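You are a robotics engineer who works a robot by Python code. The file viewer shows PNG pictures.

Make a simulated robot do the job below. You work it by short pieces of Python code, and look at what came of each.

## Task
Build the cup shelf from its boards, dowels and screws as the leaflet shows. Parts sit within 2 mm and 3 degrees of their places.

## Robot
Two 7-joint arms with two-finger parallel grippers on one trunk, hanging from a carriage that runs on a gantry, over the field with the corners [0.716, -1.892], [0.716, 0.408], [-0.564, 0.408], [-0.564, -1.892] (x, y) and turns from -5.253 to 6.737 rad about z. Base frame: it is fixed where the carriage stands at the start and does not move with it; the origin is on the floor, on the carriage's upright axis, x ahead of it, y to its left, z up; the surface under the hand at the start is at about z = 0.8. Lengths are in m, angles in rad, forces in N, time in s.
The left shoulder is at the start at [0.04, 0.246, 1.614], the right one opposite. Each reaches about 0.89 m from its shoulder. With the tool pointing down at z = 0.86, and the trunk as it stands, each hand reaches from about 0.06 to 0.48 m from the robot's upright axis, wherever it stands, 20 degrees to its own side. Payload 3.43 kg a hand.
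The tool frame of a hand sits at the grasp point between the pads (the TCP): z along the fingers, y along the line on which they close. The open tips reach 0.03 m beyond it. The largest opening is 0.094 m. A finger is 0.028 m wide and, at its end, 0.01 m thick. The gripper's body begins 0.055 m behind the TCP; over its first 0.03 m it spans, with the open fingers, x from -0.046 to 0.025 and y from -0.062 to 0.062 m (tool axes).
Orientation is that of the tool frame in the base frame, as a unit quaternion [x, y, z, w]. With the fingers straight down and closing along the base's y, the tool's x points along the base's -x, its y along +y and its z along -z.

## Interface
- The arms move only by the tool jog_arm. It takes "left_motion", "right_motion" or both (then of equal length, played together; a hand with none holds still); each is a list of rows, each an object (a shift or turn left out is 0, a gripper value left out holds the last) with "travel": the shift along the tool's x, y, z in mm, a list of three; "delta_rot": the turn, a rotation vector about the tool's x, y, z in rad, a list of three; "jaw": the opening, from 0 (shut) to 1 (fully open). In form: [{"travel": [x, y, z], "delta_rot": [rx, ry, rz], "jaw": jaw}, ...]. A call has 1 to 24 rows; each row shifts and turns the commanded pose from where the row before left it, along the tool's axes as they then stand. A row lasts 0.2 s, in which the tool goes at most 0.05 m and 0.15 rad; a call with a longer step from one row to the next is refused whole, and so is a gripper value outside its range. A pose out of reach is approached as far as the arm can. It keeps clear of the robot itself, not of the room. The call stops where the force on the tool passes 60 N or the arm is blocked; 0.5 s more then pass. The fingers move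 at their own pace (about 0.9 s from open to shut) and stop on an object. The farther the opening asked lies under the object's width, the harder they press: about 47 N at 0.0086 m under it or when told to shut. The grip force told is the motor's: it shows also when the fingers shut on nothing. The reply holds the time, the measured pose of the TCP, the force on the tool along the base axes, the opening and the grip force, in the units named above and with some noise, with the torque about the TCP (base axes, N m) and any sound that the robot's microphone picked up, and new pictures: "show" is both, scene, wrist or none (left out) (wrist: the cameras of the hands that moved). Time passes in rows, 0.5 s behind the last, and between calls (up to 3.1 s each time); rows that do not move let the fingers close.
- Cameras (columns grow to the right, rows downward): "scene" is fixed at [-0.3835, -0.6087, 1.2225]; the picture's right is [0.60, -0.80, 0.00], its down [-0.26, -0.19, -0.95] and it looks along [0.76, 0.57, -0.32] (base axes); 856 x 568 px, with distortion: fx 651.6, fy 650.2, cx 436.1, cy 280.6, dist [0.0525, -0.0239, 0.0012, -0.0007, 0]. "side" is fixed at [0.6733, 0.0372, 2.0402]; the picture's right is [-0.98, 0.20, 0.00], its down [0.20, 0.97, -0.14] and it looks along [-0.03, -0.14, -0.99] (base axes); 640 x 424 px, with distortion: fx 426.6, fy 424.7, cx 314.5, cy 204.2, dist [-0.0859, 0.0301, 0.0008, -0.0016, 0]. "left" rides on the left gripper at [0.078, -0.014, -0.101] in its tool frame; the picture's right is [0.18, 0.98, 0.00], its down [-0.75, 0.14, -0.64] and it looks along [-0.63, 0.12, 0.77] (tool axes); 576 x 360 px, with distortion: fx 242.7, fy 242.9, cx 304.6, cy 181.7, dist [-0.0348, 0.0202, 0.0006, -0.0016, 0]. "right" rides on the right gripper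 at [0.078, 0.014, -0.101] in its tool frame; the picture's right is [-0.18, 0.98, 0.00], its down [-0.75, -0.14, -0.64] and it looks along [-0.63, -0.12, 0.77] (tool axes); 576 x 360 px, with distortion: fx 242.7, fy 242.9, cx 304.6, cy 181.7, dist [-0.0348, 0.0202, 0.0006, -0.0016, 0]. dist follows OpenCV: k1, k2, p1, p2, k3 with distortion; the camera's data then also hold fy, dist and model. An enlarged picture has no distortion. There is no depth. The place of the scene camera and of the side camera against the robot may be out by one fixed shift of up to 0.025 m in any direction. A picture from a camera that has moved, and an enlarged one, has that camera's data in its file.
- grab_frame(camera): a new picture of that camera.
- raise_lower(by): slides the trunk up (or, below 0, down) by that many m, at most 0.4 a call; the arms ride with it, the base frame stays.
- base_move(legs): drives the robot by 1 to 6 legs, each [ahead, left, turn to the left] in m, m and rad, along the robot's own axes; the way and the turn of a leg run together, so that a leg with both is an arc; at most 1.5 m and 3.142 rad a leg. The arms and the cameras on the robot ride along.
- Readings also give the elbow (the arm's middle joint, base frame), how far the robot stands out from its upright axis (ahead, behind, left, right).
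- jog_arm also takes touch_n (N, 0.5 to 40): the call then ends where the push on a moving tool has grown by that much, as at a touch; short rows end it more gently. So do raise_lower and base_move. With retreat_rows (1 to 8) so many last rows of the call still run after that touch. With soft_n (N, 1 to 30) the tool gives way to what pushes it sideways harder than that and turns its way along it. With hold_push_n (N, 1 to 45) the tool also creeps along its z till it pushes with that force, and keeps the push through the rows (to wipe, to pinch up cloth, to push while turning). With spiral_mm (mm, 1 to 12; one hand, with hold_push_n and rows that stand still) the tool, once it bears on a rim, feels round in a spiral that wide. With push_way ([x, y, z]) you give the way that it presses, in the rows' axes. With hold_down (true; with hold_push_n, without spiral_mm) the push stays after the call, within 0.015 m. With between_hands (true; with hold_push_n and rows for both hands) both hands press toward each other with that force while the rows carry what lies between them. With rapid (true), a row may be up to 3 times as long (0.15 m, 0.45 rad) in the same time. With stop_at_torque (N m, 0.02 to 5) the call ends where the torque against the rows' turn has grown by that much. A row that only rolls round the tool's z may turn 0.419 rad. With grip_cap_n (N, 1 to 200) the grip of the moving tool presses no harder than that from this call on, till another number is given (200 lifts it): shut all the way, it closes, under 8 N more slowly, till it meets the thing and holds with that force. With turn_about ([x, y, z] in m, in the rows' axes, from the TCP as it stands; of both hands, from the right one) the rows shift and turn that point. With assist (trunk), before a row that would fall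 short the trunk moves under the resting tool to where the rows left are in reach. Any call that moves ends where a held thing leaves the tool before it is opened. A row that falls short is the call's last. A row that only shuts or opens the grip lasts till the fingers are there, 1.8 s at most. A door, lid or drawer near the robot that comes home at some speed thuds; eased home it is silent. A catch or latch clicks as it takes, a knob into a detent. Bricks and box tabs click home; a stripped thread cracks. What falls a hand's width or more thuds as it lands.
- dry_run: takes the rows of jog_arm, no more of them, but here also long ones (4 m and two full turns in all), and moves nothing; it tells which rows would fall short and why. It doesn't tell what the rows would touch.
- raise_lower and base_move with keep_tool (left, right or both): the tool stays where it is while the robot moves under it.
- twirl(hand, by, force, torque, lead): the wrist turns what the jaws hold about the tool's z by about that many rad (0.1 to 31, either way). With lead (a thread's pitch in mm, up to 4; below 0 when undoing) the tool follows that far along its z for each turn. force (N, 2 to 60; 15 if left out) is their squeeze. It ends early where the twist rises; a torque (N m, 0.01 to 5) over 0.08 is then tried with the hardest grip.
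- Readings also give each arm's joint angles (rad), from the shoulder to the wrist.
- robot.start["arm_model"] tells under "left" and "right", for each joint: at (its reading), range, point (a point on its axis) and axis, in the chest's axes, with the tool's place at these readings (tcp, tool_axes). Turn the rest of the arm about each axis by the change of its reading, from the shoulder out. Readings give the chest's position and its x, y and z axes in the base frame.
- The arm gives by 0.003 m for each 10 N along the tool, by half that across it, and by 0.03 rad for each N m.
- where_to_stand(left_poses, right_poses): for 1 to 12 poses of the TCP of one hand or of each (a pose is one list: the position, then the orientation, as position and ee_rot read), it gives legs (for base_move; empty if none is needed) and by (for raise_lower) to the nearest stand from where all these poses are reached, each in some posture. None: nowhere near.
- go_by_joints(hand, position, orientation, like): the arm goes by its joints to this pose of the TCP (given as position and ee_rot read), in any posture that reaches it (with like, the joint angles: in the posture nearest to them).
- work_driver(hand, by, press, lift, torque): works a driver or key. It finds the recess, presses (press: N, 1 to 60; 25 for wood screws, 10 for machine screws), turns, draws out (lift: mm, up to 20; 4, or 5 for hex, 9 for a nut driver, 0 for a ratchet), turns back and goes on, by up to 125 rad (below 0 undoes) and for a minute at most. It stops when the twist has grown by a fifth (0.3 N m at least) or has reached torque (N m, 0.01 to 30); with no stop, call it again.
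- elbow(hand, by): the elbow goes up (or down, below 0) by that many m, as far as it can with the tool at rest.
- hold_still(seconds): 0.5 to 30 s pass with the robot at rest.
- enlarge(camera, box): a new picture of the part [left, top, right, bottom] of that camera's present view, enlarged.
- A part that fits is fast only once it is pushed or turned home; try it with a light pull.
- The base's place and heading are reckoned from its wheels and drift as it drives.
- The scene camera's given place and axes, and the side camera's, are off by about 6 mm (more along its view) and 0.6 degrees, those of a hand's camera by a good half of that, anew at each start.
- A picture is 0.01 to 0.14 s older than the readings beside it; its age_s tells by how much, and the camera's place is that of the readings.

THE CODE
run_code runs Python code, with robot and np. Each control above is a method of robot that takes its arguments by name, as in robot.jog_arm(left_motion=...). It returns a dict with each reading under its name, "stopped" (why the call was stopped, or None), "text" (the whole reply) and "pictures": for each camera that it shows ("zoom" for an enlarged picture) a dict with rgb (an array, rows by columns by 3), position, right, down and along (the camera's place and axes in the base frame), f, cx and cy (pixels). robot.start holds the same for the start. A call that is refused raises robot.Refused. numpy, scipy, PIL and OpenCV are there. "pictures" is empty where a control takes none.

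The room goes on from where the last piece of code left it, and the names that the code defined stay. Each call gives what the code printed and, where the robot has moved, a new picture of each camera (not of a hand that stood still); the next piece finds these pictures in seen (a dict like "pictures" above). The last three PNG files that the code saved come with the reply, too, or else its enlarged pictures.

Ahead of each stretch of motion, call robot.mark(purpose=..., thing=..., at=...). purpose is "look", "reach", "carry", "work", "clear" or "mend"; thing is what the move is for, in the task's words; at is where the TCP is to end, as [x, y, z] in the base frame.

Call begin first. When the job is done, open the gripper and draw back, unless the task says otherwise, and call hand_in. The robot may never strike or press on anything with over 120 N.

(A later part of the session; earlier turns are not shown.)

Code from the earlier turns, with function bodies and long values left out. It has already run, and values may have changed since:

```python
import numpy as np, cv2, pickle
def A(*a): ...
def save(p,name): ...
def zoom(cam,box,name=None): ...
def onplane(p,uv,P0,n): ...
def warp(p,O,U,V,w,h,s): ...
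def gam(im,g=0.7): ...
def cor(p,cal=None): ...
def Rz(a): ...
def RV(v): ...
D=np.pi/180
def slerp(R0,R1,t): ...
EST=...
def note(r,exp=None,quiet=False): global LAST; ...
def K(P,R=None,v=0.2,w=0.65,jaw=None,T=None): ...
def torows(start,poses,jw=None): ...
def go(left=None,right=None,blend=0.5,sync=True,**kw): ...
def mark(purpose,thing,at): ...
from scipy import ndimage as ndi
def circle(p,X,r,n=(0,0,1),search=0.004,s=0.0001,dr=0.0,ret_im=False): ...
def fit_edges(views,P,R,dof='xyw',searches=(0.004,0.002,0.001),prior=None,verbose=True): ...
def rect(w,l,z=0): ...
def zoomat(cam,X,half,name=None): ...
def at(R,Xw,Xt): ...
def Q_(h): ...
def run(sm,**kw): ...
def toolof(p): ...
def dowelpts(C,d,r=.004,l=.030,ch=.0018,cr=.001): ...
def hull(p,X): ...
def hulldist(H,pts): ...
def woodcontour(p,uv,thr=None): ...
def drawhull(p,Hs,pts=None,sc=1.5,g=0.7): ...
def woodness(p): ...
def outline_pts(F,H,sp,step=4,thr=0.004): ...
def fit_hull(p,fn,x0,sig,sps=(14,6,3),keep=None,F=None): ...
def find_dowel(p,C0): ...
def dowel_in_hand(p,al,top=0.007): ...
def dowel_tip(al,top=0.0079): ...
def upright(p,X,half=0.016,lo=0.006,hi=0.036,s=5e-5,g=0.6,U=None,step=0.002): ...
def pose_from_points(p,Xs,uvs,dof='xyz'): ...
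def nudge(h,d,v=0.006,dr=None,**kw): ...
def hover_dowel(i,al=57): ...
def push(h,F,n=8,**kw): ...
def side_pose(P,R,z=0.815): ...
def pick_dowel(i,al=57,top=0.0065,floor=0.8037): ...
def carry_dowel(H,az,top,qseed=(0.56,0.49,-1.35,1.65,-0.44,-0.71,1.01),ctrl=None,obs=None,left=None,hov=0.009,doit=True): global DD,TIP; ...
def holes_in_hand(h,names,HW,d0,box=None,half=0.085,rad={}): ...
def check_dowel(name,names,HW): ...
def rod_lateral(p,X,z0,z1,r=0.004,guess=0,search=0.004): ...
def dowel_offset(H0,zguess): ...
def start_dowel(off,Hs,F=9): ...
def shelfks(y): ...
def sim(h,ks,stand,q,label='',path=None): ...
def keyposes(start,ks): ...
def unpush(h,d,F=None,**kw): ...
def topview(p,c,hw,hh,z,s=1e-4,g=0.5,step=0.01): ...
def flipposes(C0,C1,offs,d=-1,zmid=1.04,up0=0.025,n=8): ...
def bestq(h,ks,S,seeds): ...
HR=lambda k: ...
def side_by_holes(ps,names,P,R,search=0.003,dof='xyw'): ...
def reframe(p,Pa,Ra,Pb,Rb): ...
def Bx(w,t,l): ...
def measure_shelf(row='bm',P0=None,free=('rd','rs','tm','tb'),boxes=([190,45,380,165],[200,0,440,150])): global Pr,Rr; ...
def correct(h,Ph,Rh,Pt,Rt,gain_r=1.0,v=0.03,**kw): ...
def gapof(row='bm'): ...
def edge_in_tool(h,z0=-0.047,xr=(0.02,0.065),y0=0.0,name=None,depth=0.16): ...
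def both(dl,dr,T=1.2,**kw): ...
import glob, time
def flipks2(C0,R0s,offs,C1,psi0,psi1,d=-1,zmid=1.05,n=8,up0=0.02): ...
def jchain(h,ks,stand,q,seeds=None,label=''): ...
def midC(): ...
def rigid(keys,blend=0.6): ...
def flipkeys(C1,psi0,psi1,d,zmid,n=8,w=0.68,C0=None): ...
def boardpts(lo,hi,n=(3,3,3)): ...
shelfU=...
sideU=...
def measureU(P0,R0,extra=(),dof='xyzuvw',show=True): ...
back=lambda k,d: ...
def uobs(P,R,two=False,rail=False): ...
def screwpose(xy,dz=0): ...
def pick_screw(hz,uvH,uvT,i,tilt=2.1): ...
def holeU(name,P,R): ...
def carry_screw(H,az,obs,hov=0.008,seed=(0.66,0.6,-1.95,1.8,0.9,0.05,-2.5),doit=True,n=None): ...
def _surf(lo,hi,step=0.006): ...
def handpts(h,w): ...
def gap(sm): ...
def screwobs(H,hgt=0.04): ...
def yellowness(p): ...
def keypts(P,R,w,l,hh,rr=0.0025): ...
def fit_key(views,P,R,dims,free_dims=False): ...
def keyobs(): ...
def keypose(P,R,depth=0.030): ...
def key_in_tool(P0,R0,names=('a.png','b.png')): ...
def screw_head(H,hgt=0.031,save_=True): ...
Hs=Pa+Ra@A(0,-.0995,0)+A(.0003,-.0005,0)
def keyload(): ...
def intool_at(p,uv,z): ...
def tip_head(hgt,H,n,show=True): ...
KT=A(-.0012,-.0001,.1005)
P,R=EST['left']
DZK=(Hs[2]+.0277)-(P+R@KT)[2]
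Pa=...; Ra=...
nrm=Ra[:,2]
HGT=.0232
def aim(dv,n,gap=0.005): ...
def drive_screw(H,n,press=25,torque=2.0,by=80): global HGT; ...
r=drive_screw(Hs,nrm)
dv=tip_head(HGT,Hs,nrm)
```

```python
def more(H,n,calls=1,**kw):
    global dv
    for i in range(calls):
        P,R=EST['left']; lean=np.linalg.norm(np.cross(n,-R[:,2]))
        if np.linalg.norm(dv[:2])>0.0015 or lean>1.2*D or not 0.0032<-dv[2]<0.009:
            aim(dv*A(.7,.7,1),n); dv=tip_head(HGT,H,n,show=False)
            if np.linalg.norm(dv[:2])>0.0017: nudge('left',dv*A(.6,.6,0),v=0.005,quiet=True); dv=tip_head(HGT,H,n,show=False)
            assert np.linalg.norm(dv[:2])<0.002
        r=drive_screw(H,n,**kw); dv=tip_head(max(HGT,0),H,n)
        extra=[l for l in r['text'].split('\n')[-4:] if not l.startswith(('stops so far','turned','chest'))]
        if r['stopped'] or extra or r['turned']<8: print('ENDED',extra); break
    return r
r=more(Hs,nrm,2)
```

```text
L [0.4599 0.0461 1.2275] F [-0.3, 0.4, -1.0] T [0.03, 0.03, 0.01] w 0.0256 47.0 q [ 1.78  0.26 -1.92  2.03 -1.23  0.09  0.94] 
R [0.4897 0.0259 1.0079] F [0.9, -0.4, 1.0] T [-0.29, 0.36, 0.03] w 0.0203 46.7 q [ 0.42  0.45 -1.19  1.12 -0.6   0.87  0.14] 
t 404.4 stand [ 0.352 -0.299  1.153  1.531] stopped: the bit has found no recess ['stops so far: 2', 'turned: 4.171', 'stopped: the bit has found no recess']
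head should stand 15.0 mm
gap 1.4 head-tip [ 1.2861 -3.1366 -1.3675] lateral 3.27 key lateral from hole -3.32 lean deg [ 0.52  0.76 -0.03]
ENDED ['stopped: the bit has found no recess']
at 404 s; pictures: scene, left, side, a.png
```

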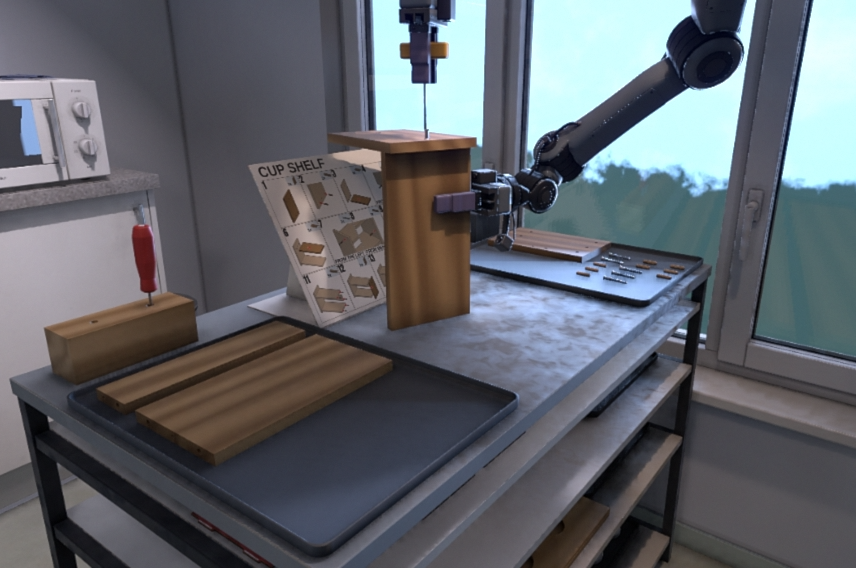

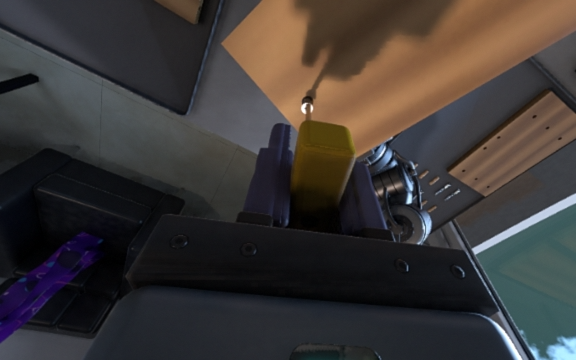

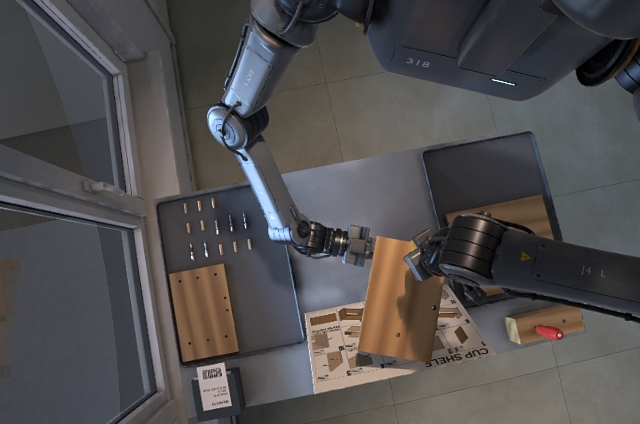

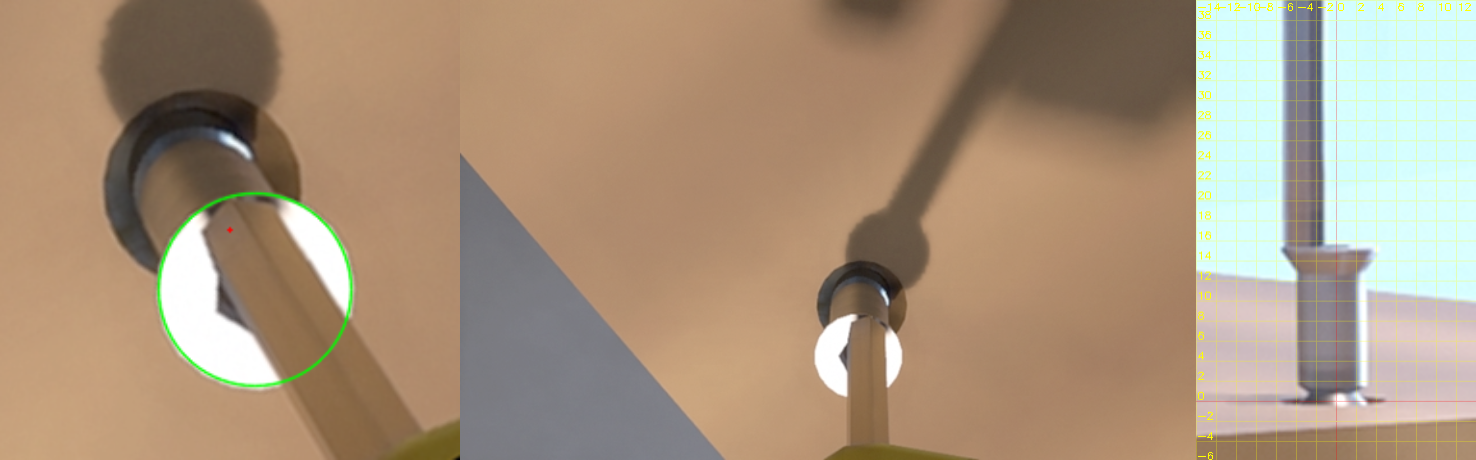

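```python
mark('mend','screw',EST['left'][0]+dv*A(1,1,0)+nrm*.005)
P,R=EST['left']; Rn=RV(np.cross(-R[:,2],nrm))@R; tip=P+R@KT+dv*A(.8,.8,0)+nrm*.005
go(left=[K(P+nrm*.003,R,v=0.015),K(at(Rn,tip,KT),v=0.008,w=0.06)],blend=0.2,check=False,quiet=True)
dv=tip_head(HGT,Hs,nrm,show=False)
r=more(Hs,nrm,1,press=14)
```

```text
gap 5.6 head-tip [-0.4568 -1.0464 -5.5585] lateral 0.55 key lateral from hole -0.57 lean deg [ 0.08 -0.29  0.01]
L [0.4597 0.0456 1.2238] F [0.3, 0.5, 0.2] T [0.02, 0.0, -0.01] w 0.0256 47.1 q [ 1.78  0.26 -1.92  2.02 -1.24  0.1   2.03] 
R [0.4897 0.0258 1.0078] F [0.8, -0.3, 0.0] T [-0.3, 0.28, 0.03] w 0.0203 47.1 q [ 0.42  0.46 -1.19  1.12 -0.6   0.87  0.14] 
t 468.4 stand [ 0.352 -0.299  1.153  1.531] stopped: the bit has found no recess ['stops so far: 2', 'turned: 7.627', 'stopped: the bit has found no recess']
head should stand 11.3 mm
gap 0.4 head-tip [ 1.996  -2.1107 -0.4003] lateral 2.89 key lateral from hole -3.55 lean deg [-0.19  1.58 -0.04]
ENDED ['stopped: the bit has found no recess']
at 468 s; pictures: scene, left, side, a.png
```

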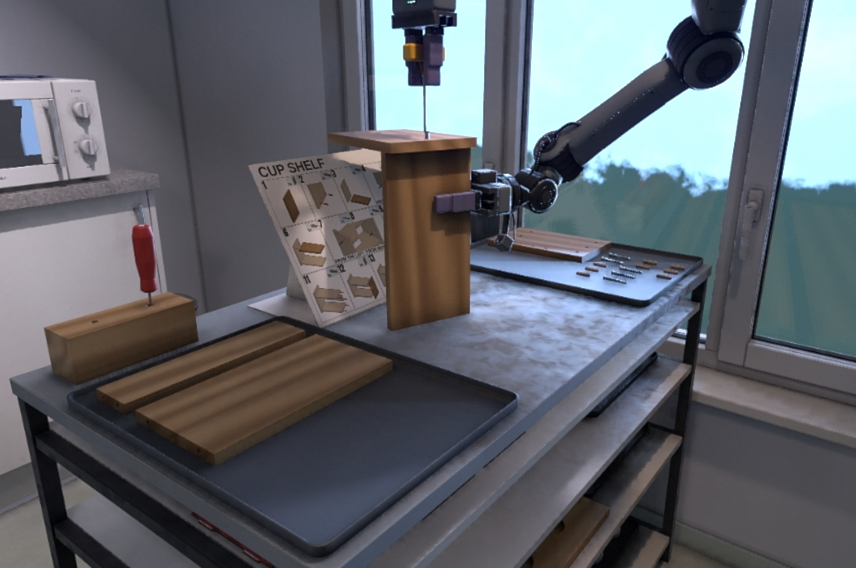

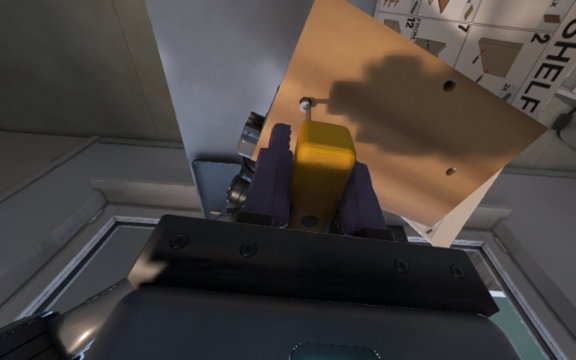

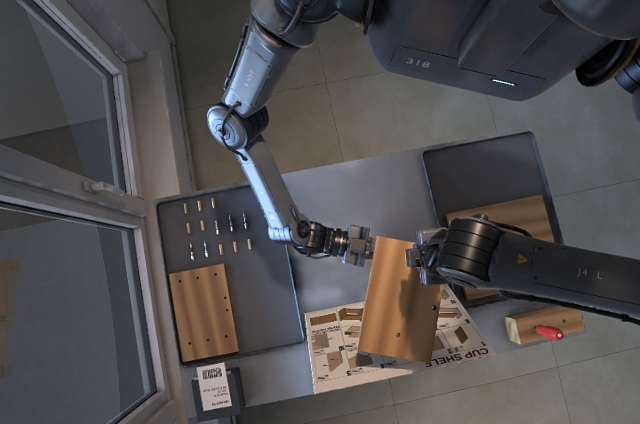

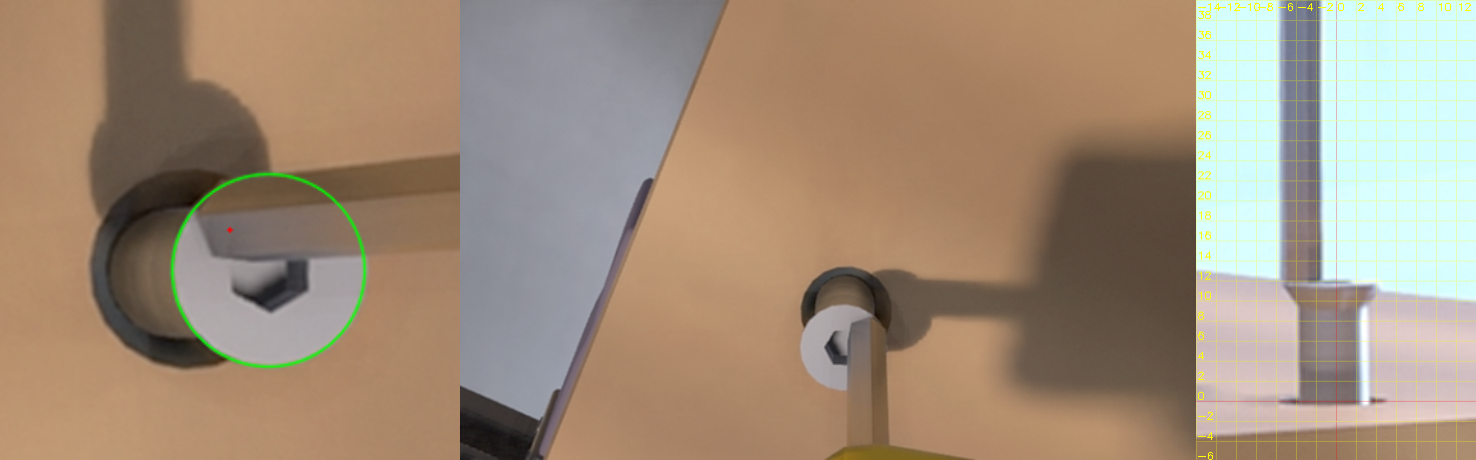

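```python
t0=time.time()
def reseat(n,H,g=.8):
    global dv
    mark('mend','screw',EST['left'][0]+dv*A(1,1,0)+n*.005)
    P,R=EST['left']; Rn=RV(np.cross(-R[:,2],n))@R; tip=P+R@KT+dv*A(g,g,0)+n*.0045
    go(left=[K(P+n*.003,R,v=0.015),K(at(Rn,tip,KT),v=0.008,w=0.06)],blend=0.2,check=False,quiet=True)
    dv=tip_head(HGT,H,n,show=False)
    if np.linalg.norm(dv[:2])>0.001: nudge('left',dv*A(.7,.7,0),v=0.005,quiet=True); dv=tip_head(HGT,H,n,show=False)
reseat(nrm,Hs)
r=more(Hs,nrm,1,press=25); print(time.time()-t0)
```

```text
gap 5.4 head-tip [ 0.1453 -0.3408 -5.3589] lateral 0.36 key lateral from hole -0.77 lean deg [ 0.18 -0.12  0.  ]
L [0.4588 0.048  1.2173] F [-0.8, 0.2, -1.1] T [0.02, 0.01, 0.01] w 0.0256 46.5 q [ 1.84  0.25 -2.01  2.05 -1.13  0.07 -0.35] 
R [0.4899 0.0258 1.0078] F [1.4, -1.6, 3.6] T [-0.76, -0.63, -0.09] w 0.0203 47.3 q [ 0.42  0.46 -1.19  1.12 -0.6   0.87  0.14] 
t 532.4 stand [ 0.352 -0.299  1.153  1.531] stopped: the bit has found no recess ['stops so far: 2', 'turned: 4.503', 'stopped: the bit has found no recess']
head should stand 9.2 mm
gap -4.2 head-tip [ 4.444  -4.8879  4.2875] lateral 6.59 key lateral from hole -7.57 lean deg [ 1.43 -0.27 -0.01]
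ENDED ['stopped: the bit has found no recess']
127.45983457565308
at 532 s; pictures: scene, left, side, a.png
```

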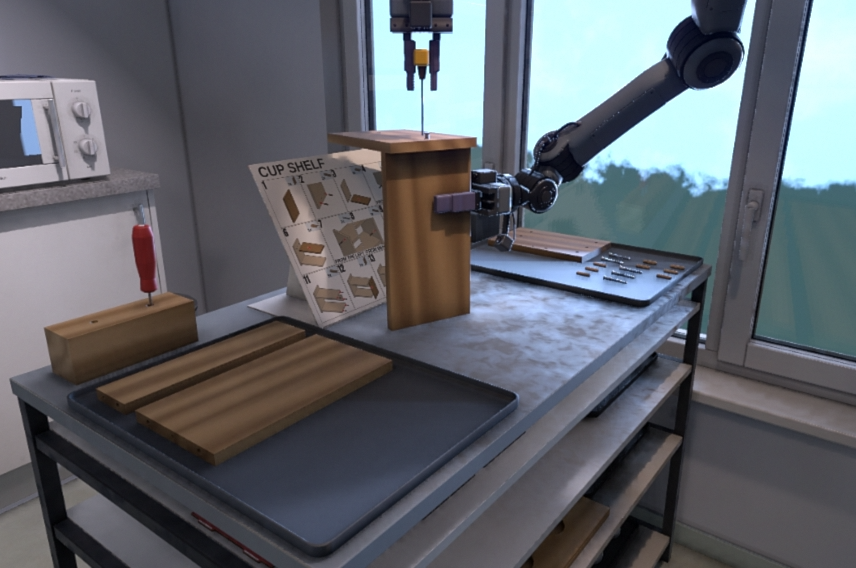

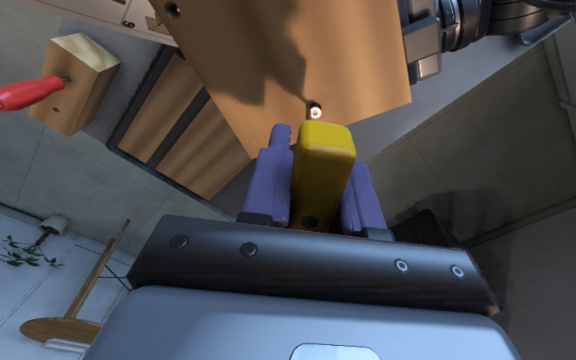

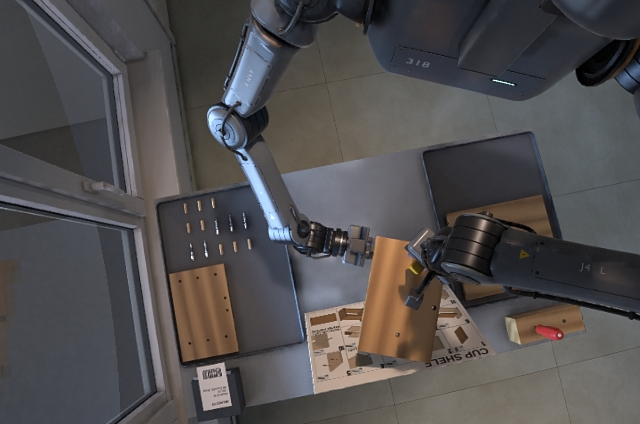

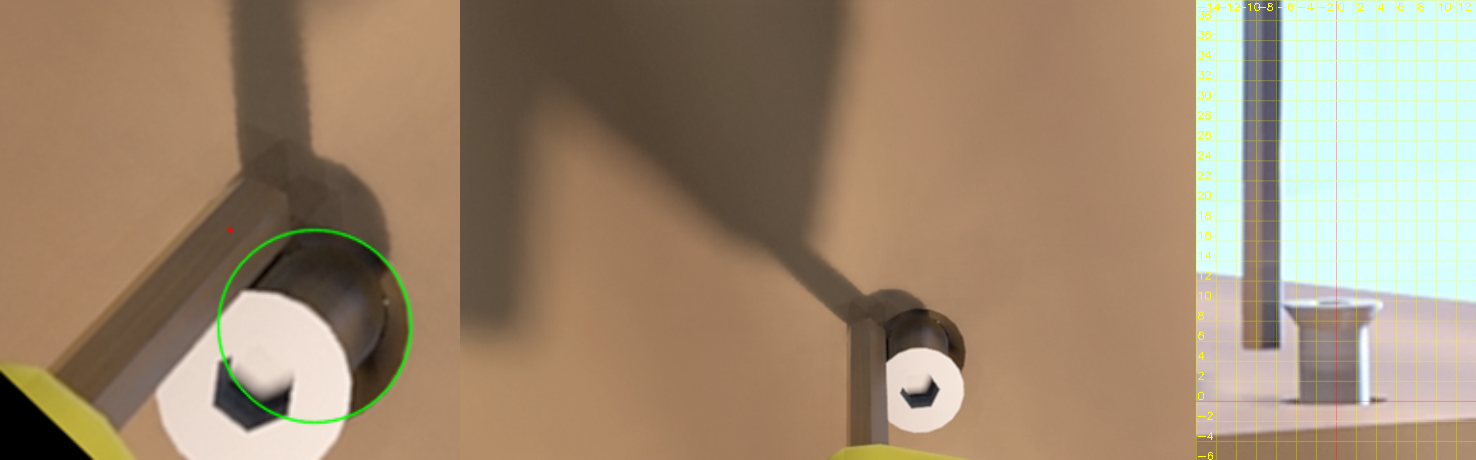

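```python
HGT=.0095
def reaim(dv,n,q7=2.0,gap=0.0045,first=0.0):
    P,R=EST['left']; Rn=RV(np.cross(-R[:,2],n))@R; tip0=P+R@KT; tip=tip0+dv+n*gap; a=-(q7-Q_('left')[6])
    m=max(3,int(np.ceil(abs(a)/0.40))); ps=[]
    if first: ps+=[(P+n*first*u,R) for u in (.5,1.)]; tip0=tip0+n*first
    for u in np.arange(1,m+1)/m: ps.append(at(slerp(R,Rn,u)@Rz(a*u),tip0+(tip-tip0)*u,KT))
    ps.append(ps[-1])
    return run({'left':(ps,[None]*len(ps))},quiet=True,check=False)
hz=zoom('left',[255,62,351,122]); P,R=toolof(hz); X=P+R@KT+nrm*.0042
C=onplane(cor(hz),((919-460)*576/736,390*360/460),X,nrm); dv=C-(P+R@KT); print(dv*1e3)
mark('mend','screw',EST['left'][0]+dv+nrm*.005)
reaim(dv,nrm,first=0.008); print(Q_('left'))
dv=tip_head(HGT,Hs,nrm)
```

```text
[ 1.1008 -8.2621  4.4074]
[ 1.777  0.283 -1.913  2.049 -1.225  0.077  1.977]
gap 3.2 head-tip [ 0.8676  0.2169 -3.1769] lateral 0.36 key lateral from hole -1.32 lean deg [-0.16  0.07 -0.  ]
at 535 s; pictures: scene, right, left, side, a.png
```

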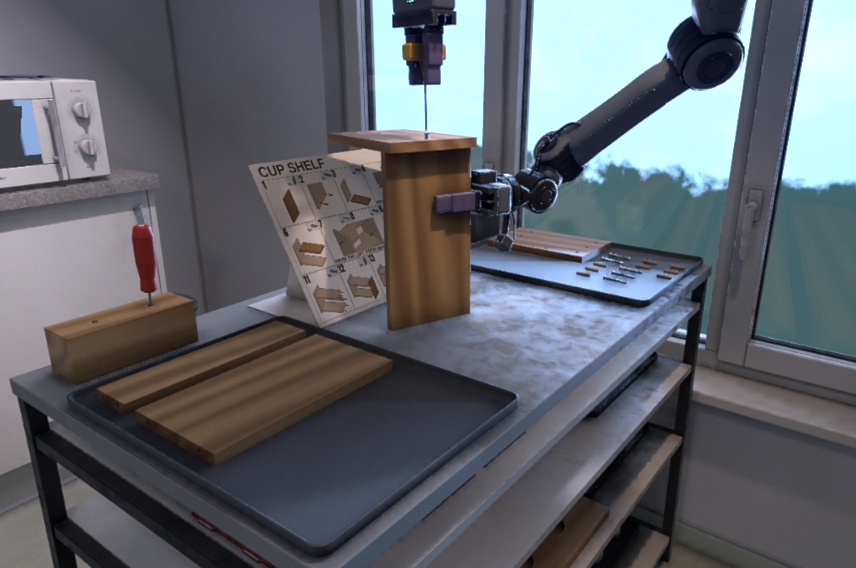

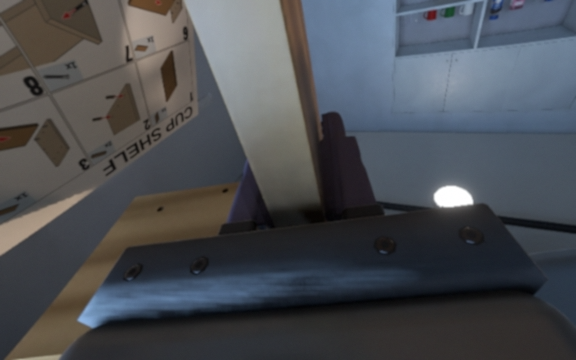

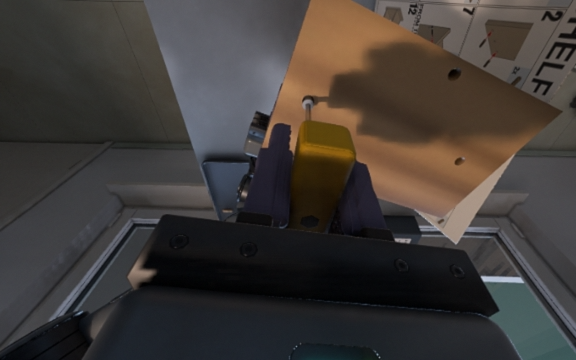

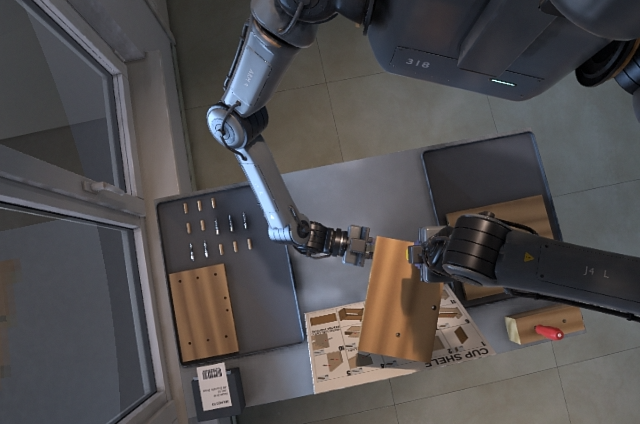

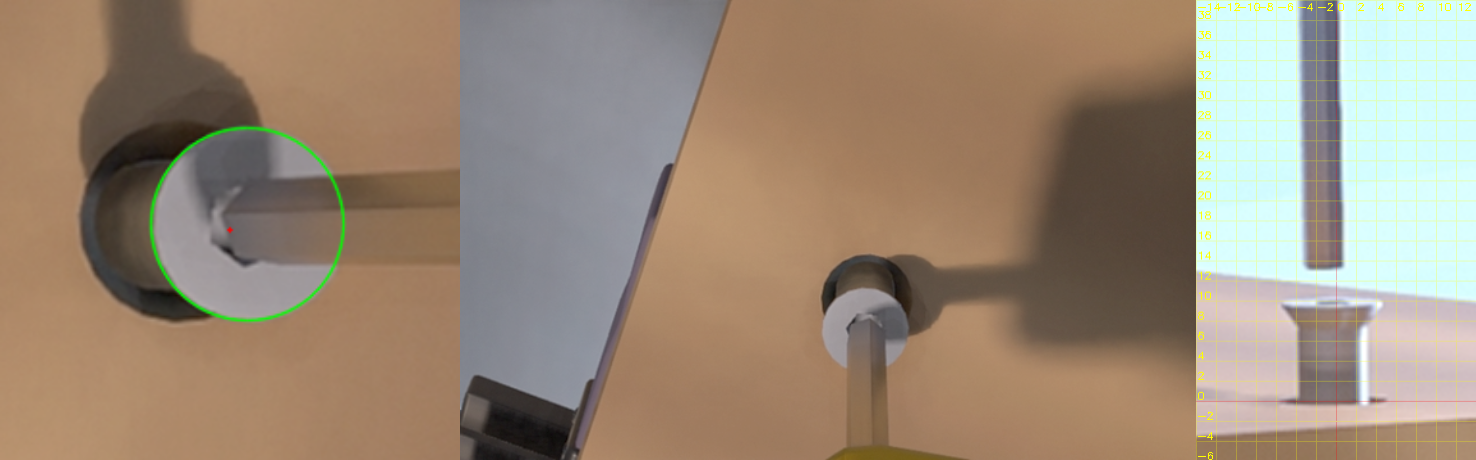

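```python
P,R=EST['left']; P1=P+dv*A(.8,.8,0)
mark('work','screw',P1-nrm*.006)
r=go(left=[K(P1-nrm*.002,R,v=0.006),K(P1-nrm*.009,R,v=0.006)],blend=0,touch_n=6,check=False)
dv=tip_head(HGT,Hs,nrm)
```

```text
L [0.4588 0.0459 1.2224] F [0.2, 0.9, -0.8] T [0.05, -0.01, 0.02] w 0.0256 47.3 q [ 1.77  0.28 -1.92  2.04 -1.22  0.07  1.98]  off [0.8 2.1 5.2] mm [ 2. -2.  8.] mrad
R [0.4899 0.026  1.0078] F [0.5, 1.4, 0.2] T [-0.06, 0.12, 0.05] w 0.0203 46.8 q [ 0.42  0.46 -1.19  1.12 -0.6   0.87  0.14]  off [ 0.2  0.5 -0. ] mm [-2. -0. -1.] mrad
t 536.5 stand [ 0.351 -0.299  1.153  1.53 ] stopped: stopped in row 6 (left hand): the force on the tool changed by as much as was asked; the commanded pose now lies on the row's line, as far along as the tool got ["left joints allow a turn about the tool's z of: [5.236, -1.047]", 'stops so far: 2', "stopped in row 6 (left hand): the force on the tool changed by as much as was asked; the commanded pose now lies on the row's line, as far along as the tool got"]
gap -0.1 head-tip [0.3014 0.4037 0.1336] lateral -0.13 key lateral from hole -0.87 lean deg [ 0.04  0.05 -0.  ]
at 536 s; pictures: scene, left, side, a.png
```

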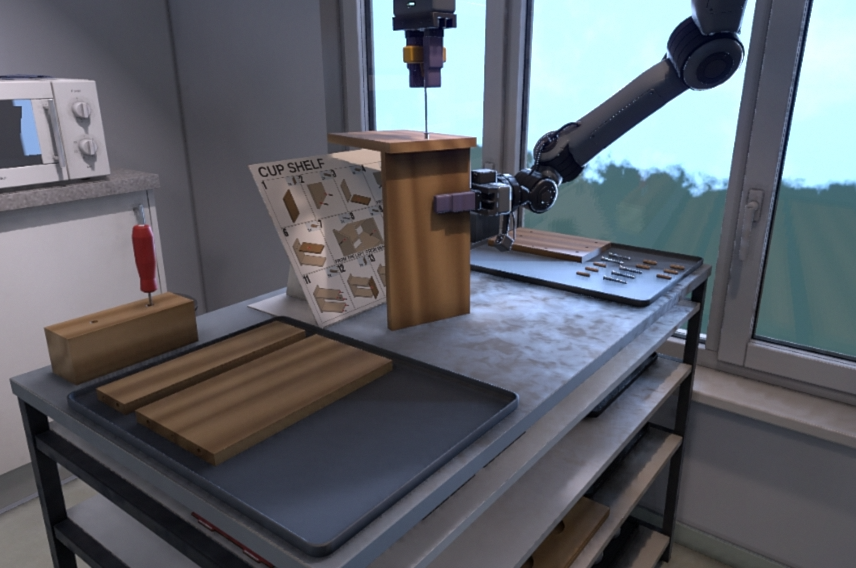

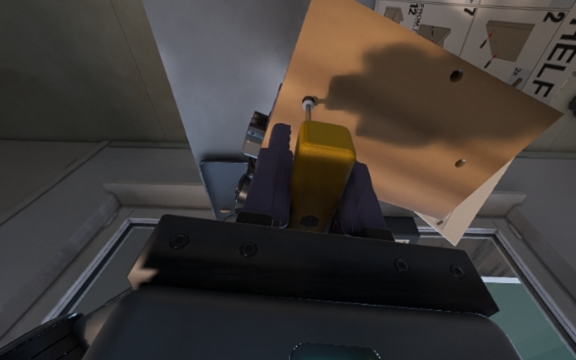

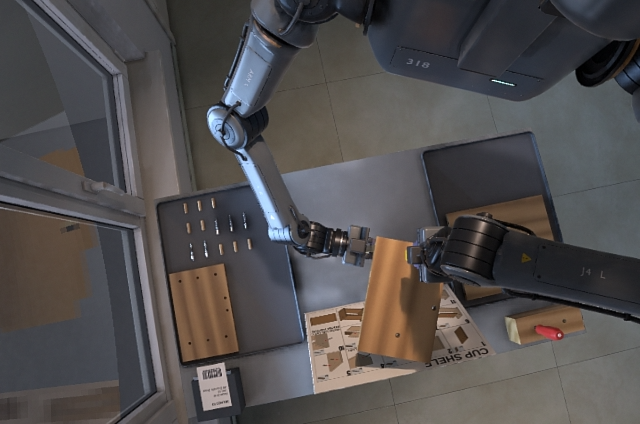

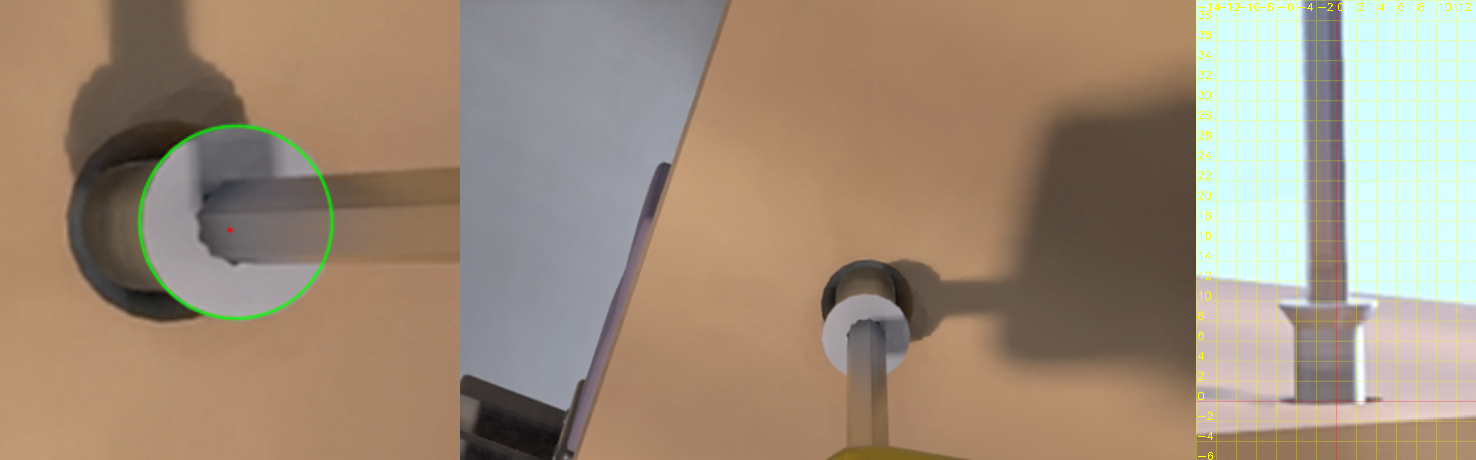

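```python
def turnpush(a,n,F=10,pre=0,**kw):
    rows=[{}]*pre+[{'delta_rot':[0,0,float(a/n)]}]*n
    return note(robot.jog_arm(left_motion=rows,hold_push_n=F,turn_about=[float(x) for x in KT],**kw))
r=turnpush(1.05,8,pre=2)
dv=tip_head(HGT,Hs,nrm)
```

```text
L [0.4602 0.0458 1.2194] F [2.3, 0.6, 9.2] T [0.14, -0.07, 0.86] w 0.0256 46.4 q [ 1.81  0.26 -1.98  2.05 -1.15  0.08  0.98] 
R [0.49   0.0264 1.0078] F [-2.9, -1.9, 3.1] T [-0.63, -0.51, -0.82] w 0.0202 46.7 q [ 0.39  0.46 -1.17  1.14 -0.59  0.86  0.15] 
t 539.0 stand [ 0.351 -0.299  1.153  1.53 ] stopped: None ["left joints allow a turn about the tool's z of: [4.189, -2.094]", 'stops so far: 2']
gap -2.3 head-tip [ 0.6231 -0.1405  2.2612] lateral 0.49 key lateral from hole -1.8 lean deg [ 0.34 -0.38  0.01]
at 539 s; pictures: scene, left, side, a.png
```

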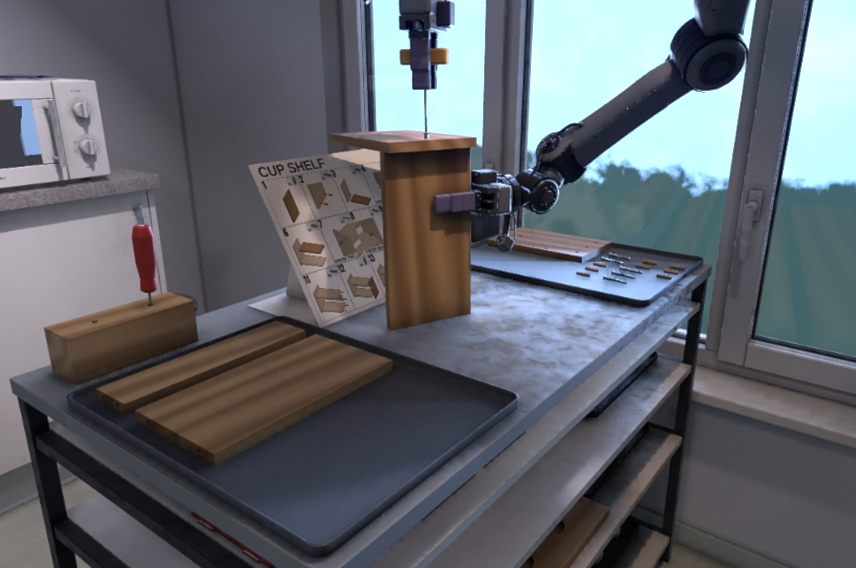

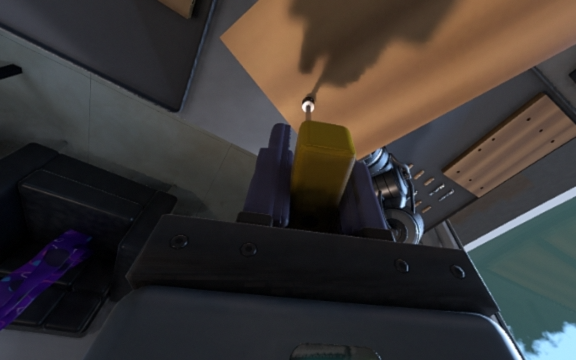

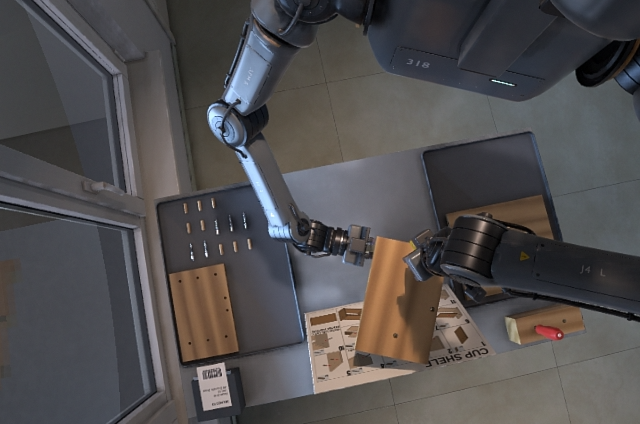

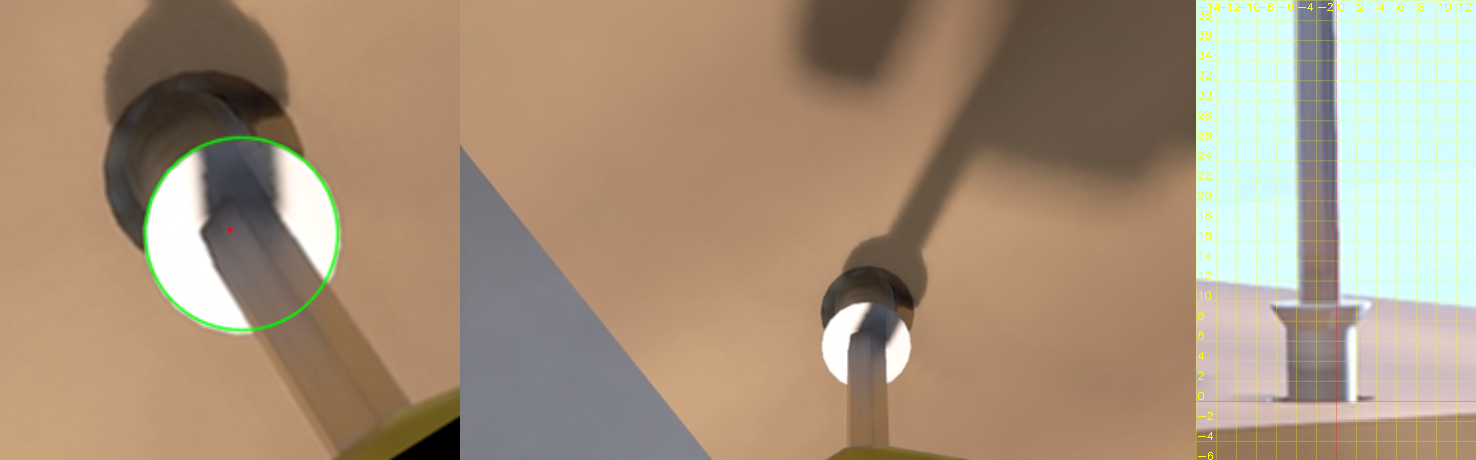

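```python
try:
    r=turnpush(3.5,10,stop_at_torque=0.7)
except robot.Refused as e: print(e)
HGT=.0095-(.55+3.5)*.003/(2*np.pi)
dv=tip_head(HGT,Hs,nrm)
```

```text
L [0.4611 0.0433 1.2178] F [0.5, 2.5, 8.0] T [0.23, -0.02, 0.9] w 0.0256 46.6 q [ 2.05  0.12 -2.24  2.07 -0.83  0.18 -2.42] 
R [0.4899 0.0262 1.0077] F [0.0, -3.6, 2.0] T [-0.04, 0.62, -0.76] w 0.0202 46.6 q [ 0.39  0.46 -1.17  1.14 -0.59  0.86  0.15] 
t 541.5 stand [ 0.351 -0.299  1.153  1.53 ] stopped: None ["left joints allow a turn about the tool's z of: [0.698, -5.585]", 'stops so far: 2']
gap -1.1 head-tip [-0.4888  0.8289  1.0963] lateral -0.95 key lateral from hole -1.62 lean deg [ 0.25 -0.06 -0.  ]
at 541 s; pictures: scene, left, side, a.png
```

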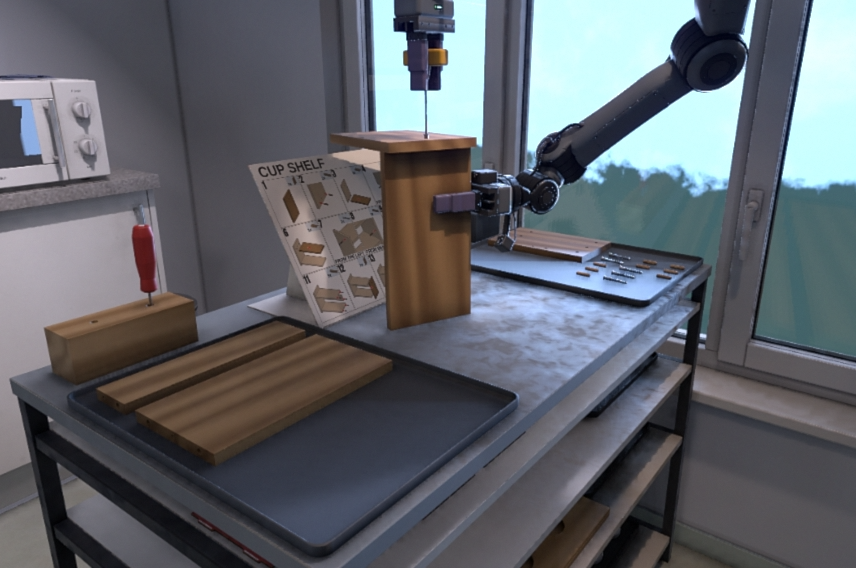

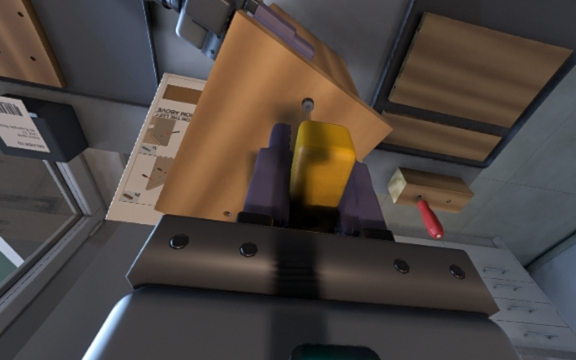

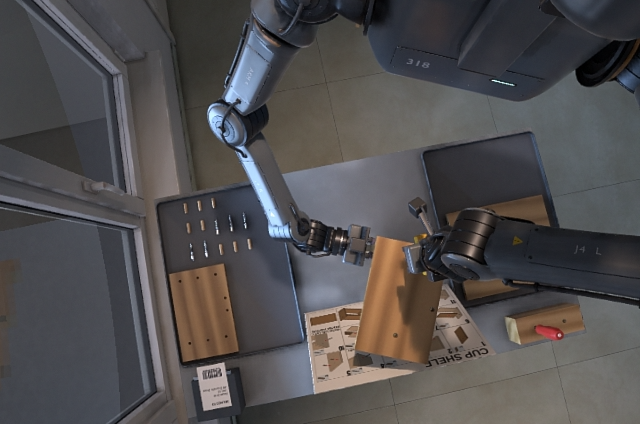

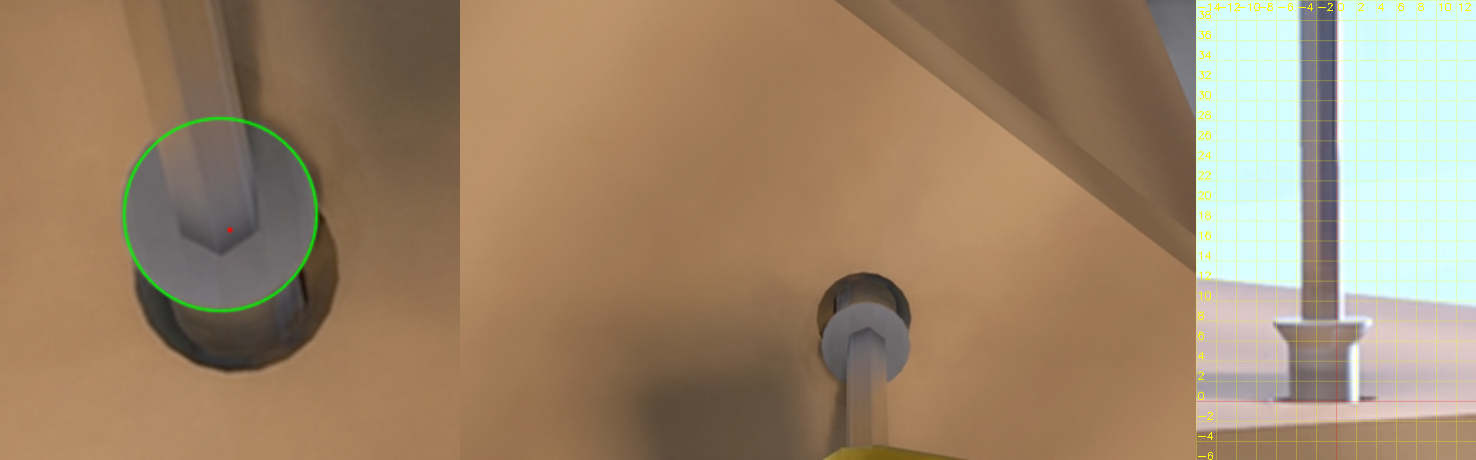

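```python
HGT=.0078
def tip_head(hgt,H,n,show=True,lifted=True,quiet=False):
    hz=zoom('left',[255,62,351,122]); P,R=toolof(hz)
    cz=zoomat('scene',H+A(0,0,.02),0.05); tz=(P+R@KT)[2]+DZK-H[2]
    lk,U,w=rod_lateral(cz,H,max(tz,hgt)+.003,max(tz,hgt)+.011,r=.0021,search=.006)
    if lifted:
        s=5e-5; z1=tz+.0028; z0=max(tz-.0028,hgt+.0009)
        if z1-z0>0.0015:
            im=np.log(warp(cor(cz),H+U*(lk-.0012)+A(0,0,z1),U,A(0,0,-1),int(.0024/s),int((z1-z0)/s),s).astype(float)+10).mean(1)
            G=np.linalg.norm(ndi.gaussian_filter1d(im,3,axis=0,order=1),axis=1); tz2=z1-G.argmax()*s+.0002
            if G.max()>0.01: tz=tz2
    gapz=tz-hgt; X0=P+R@KT-n*gapz
    C,rr,im=circle(hz,X0,0.00495 if hgt>0.0012 else 0.0051,n=n,search=0.005,ret_im=True); dv=C-(P+R@KT)
    if not quiet: print('   gap %.1f'%(gapz*1e3),'head-tip',np.round(dv*1e3,2),'key from hole %.1f'%(lk*1e3),'lean',np.round(np.degrees(np.cross(n,-R[:,2]))[:2],1))
    if show:
        im2,U=upright(cz,H,half=.014,hi=.04,lo=.006,s=1e-4)
        save(np.hstack([cv2.resize(im,(460,460)),cv2.resize(gam(hz['rgb']),(736,460)),cv2.resize(im2,(280,460))]),'a.png')
    return dv
def rollback(a,n,shift=A(0,0,0),out=0.009,unw=0.09):
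    """unwind, draw the key out and roll back by a in all"""
    P,R=EST['left']; Rn=RV(0.7*np.cross(-R[:,2],n))@R; tip0=P+R@KT
    ps=[at(R@Rz(-unw*.8),tip0+n*.002,KT),at(R@Rz(-unw),tip0+n*(out-.001),KT),at(R@Rz(-unw),tip0+n*out,KT)]
    m=int(np.ceil((a-unw)/0.44))
    for u in np.arange(1,m+1)/m: ps.append(at(slerp(R,Rn,u)@Rz(-unw-(a-unw)*u),tip0+n*out+shift*u,KT))
    rows=torows(EST['left'],ps); return note(robot.jog_arm(left_motion=rows,rapid=True),quiet=True)
r=rollback(5.33,nrm); print(Q_('left'),r['left_wrist_force'],r['stopped'])
dv=tip_head(HGT,Hs,nrm)
```

```text
[ 1.731  0.29  -1.885  2.04  -1.255  0.051  2.754] [0.3, 0.0, -0.3] None
   gap 2.6 head-tip [ 1.07  2.13 -2.62] key from hole -0.7 lean [-0.1  0. ]
at 545 s; pictures: scene, right, left, side, a.png
```

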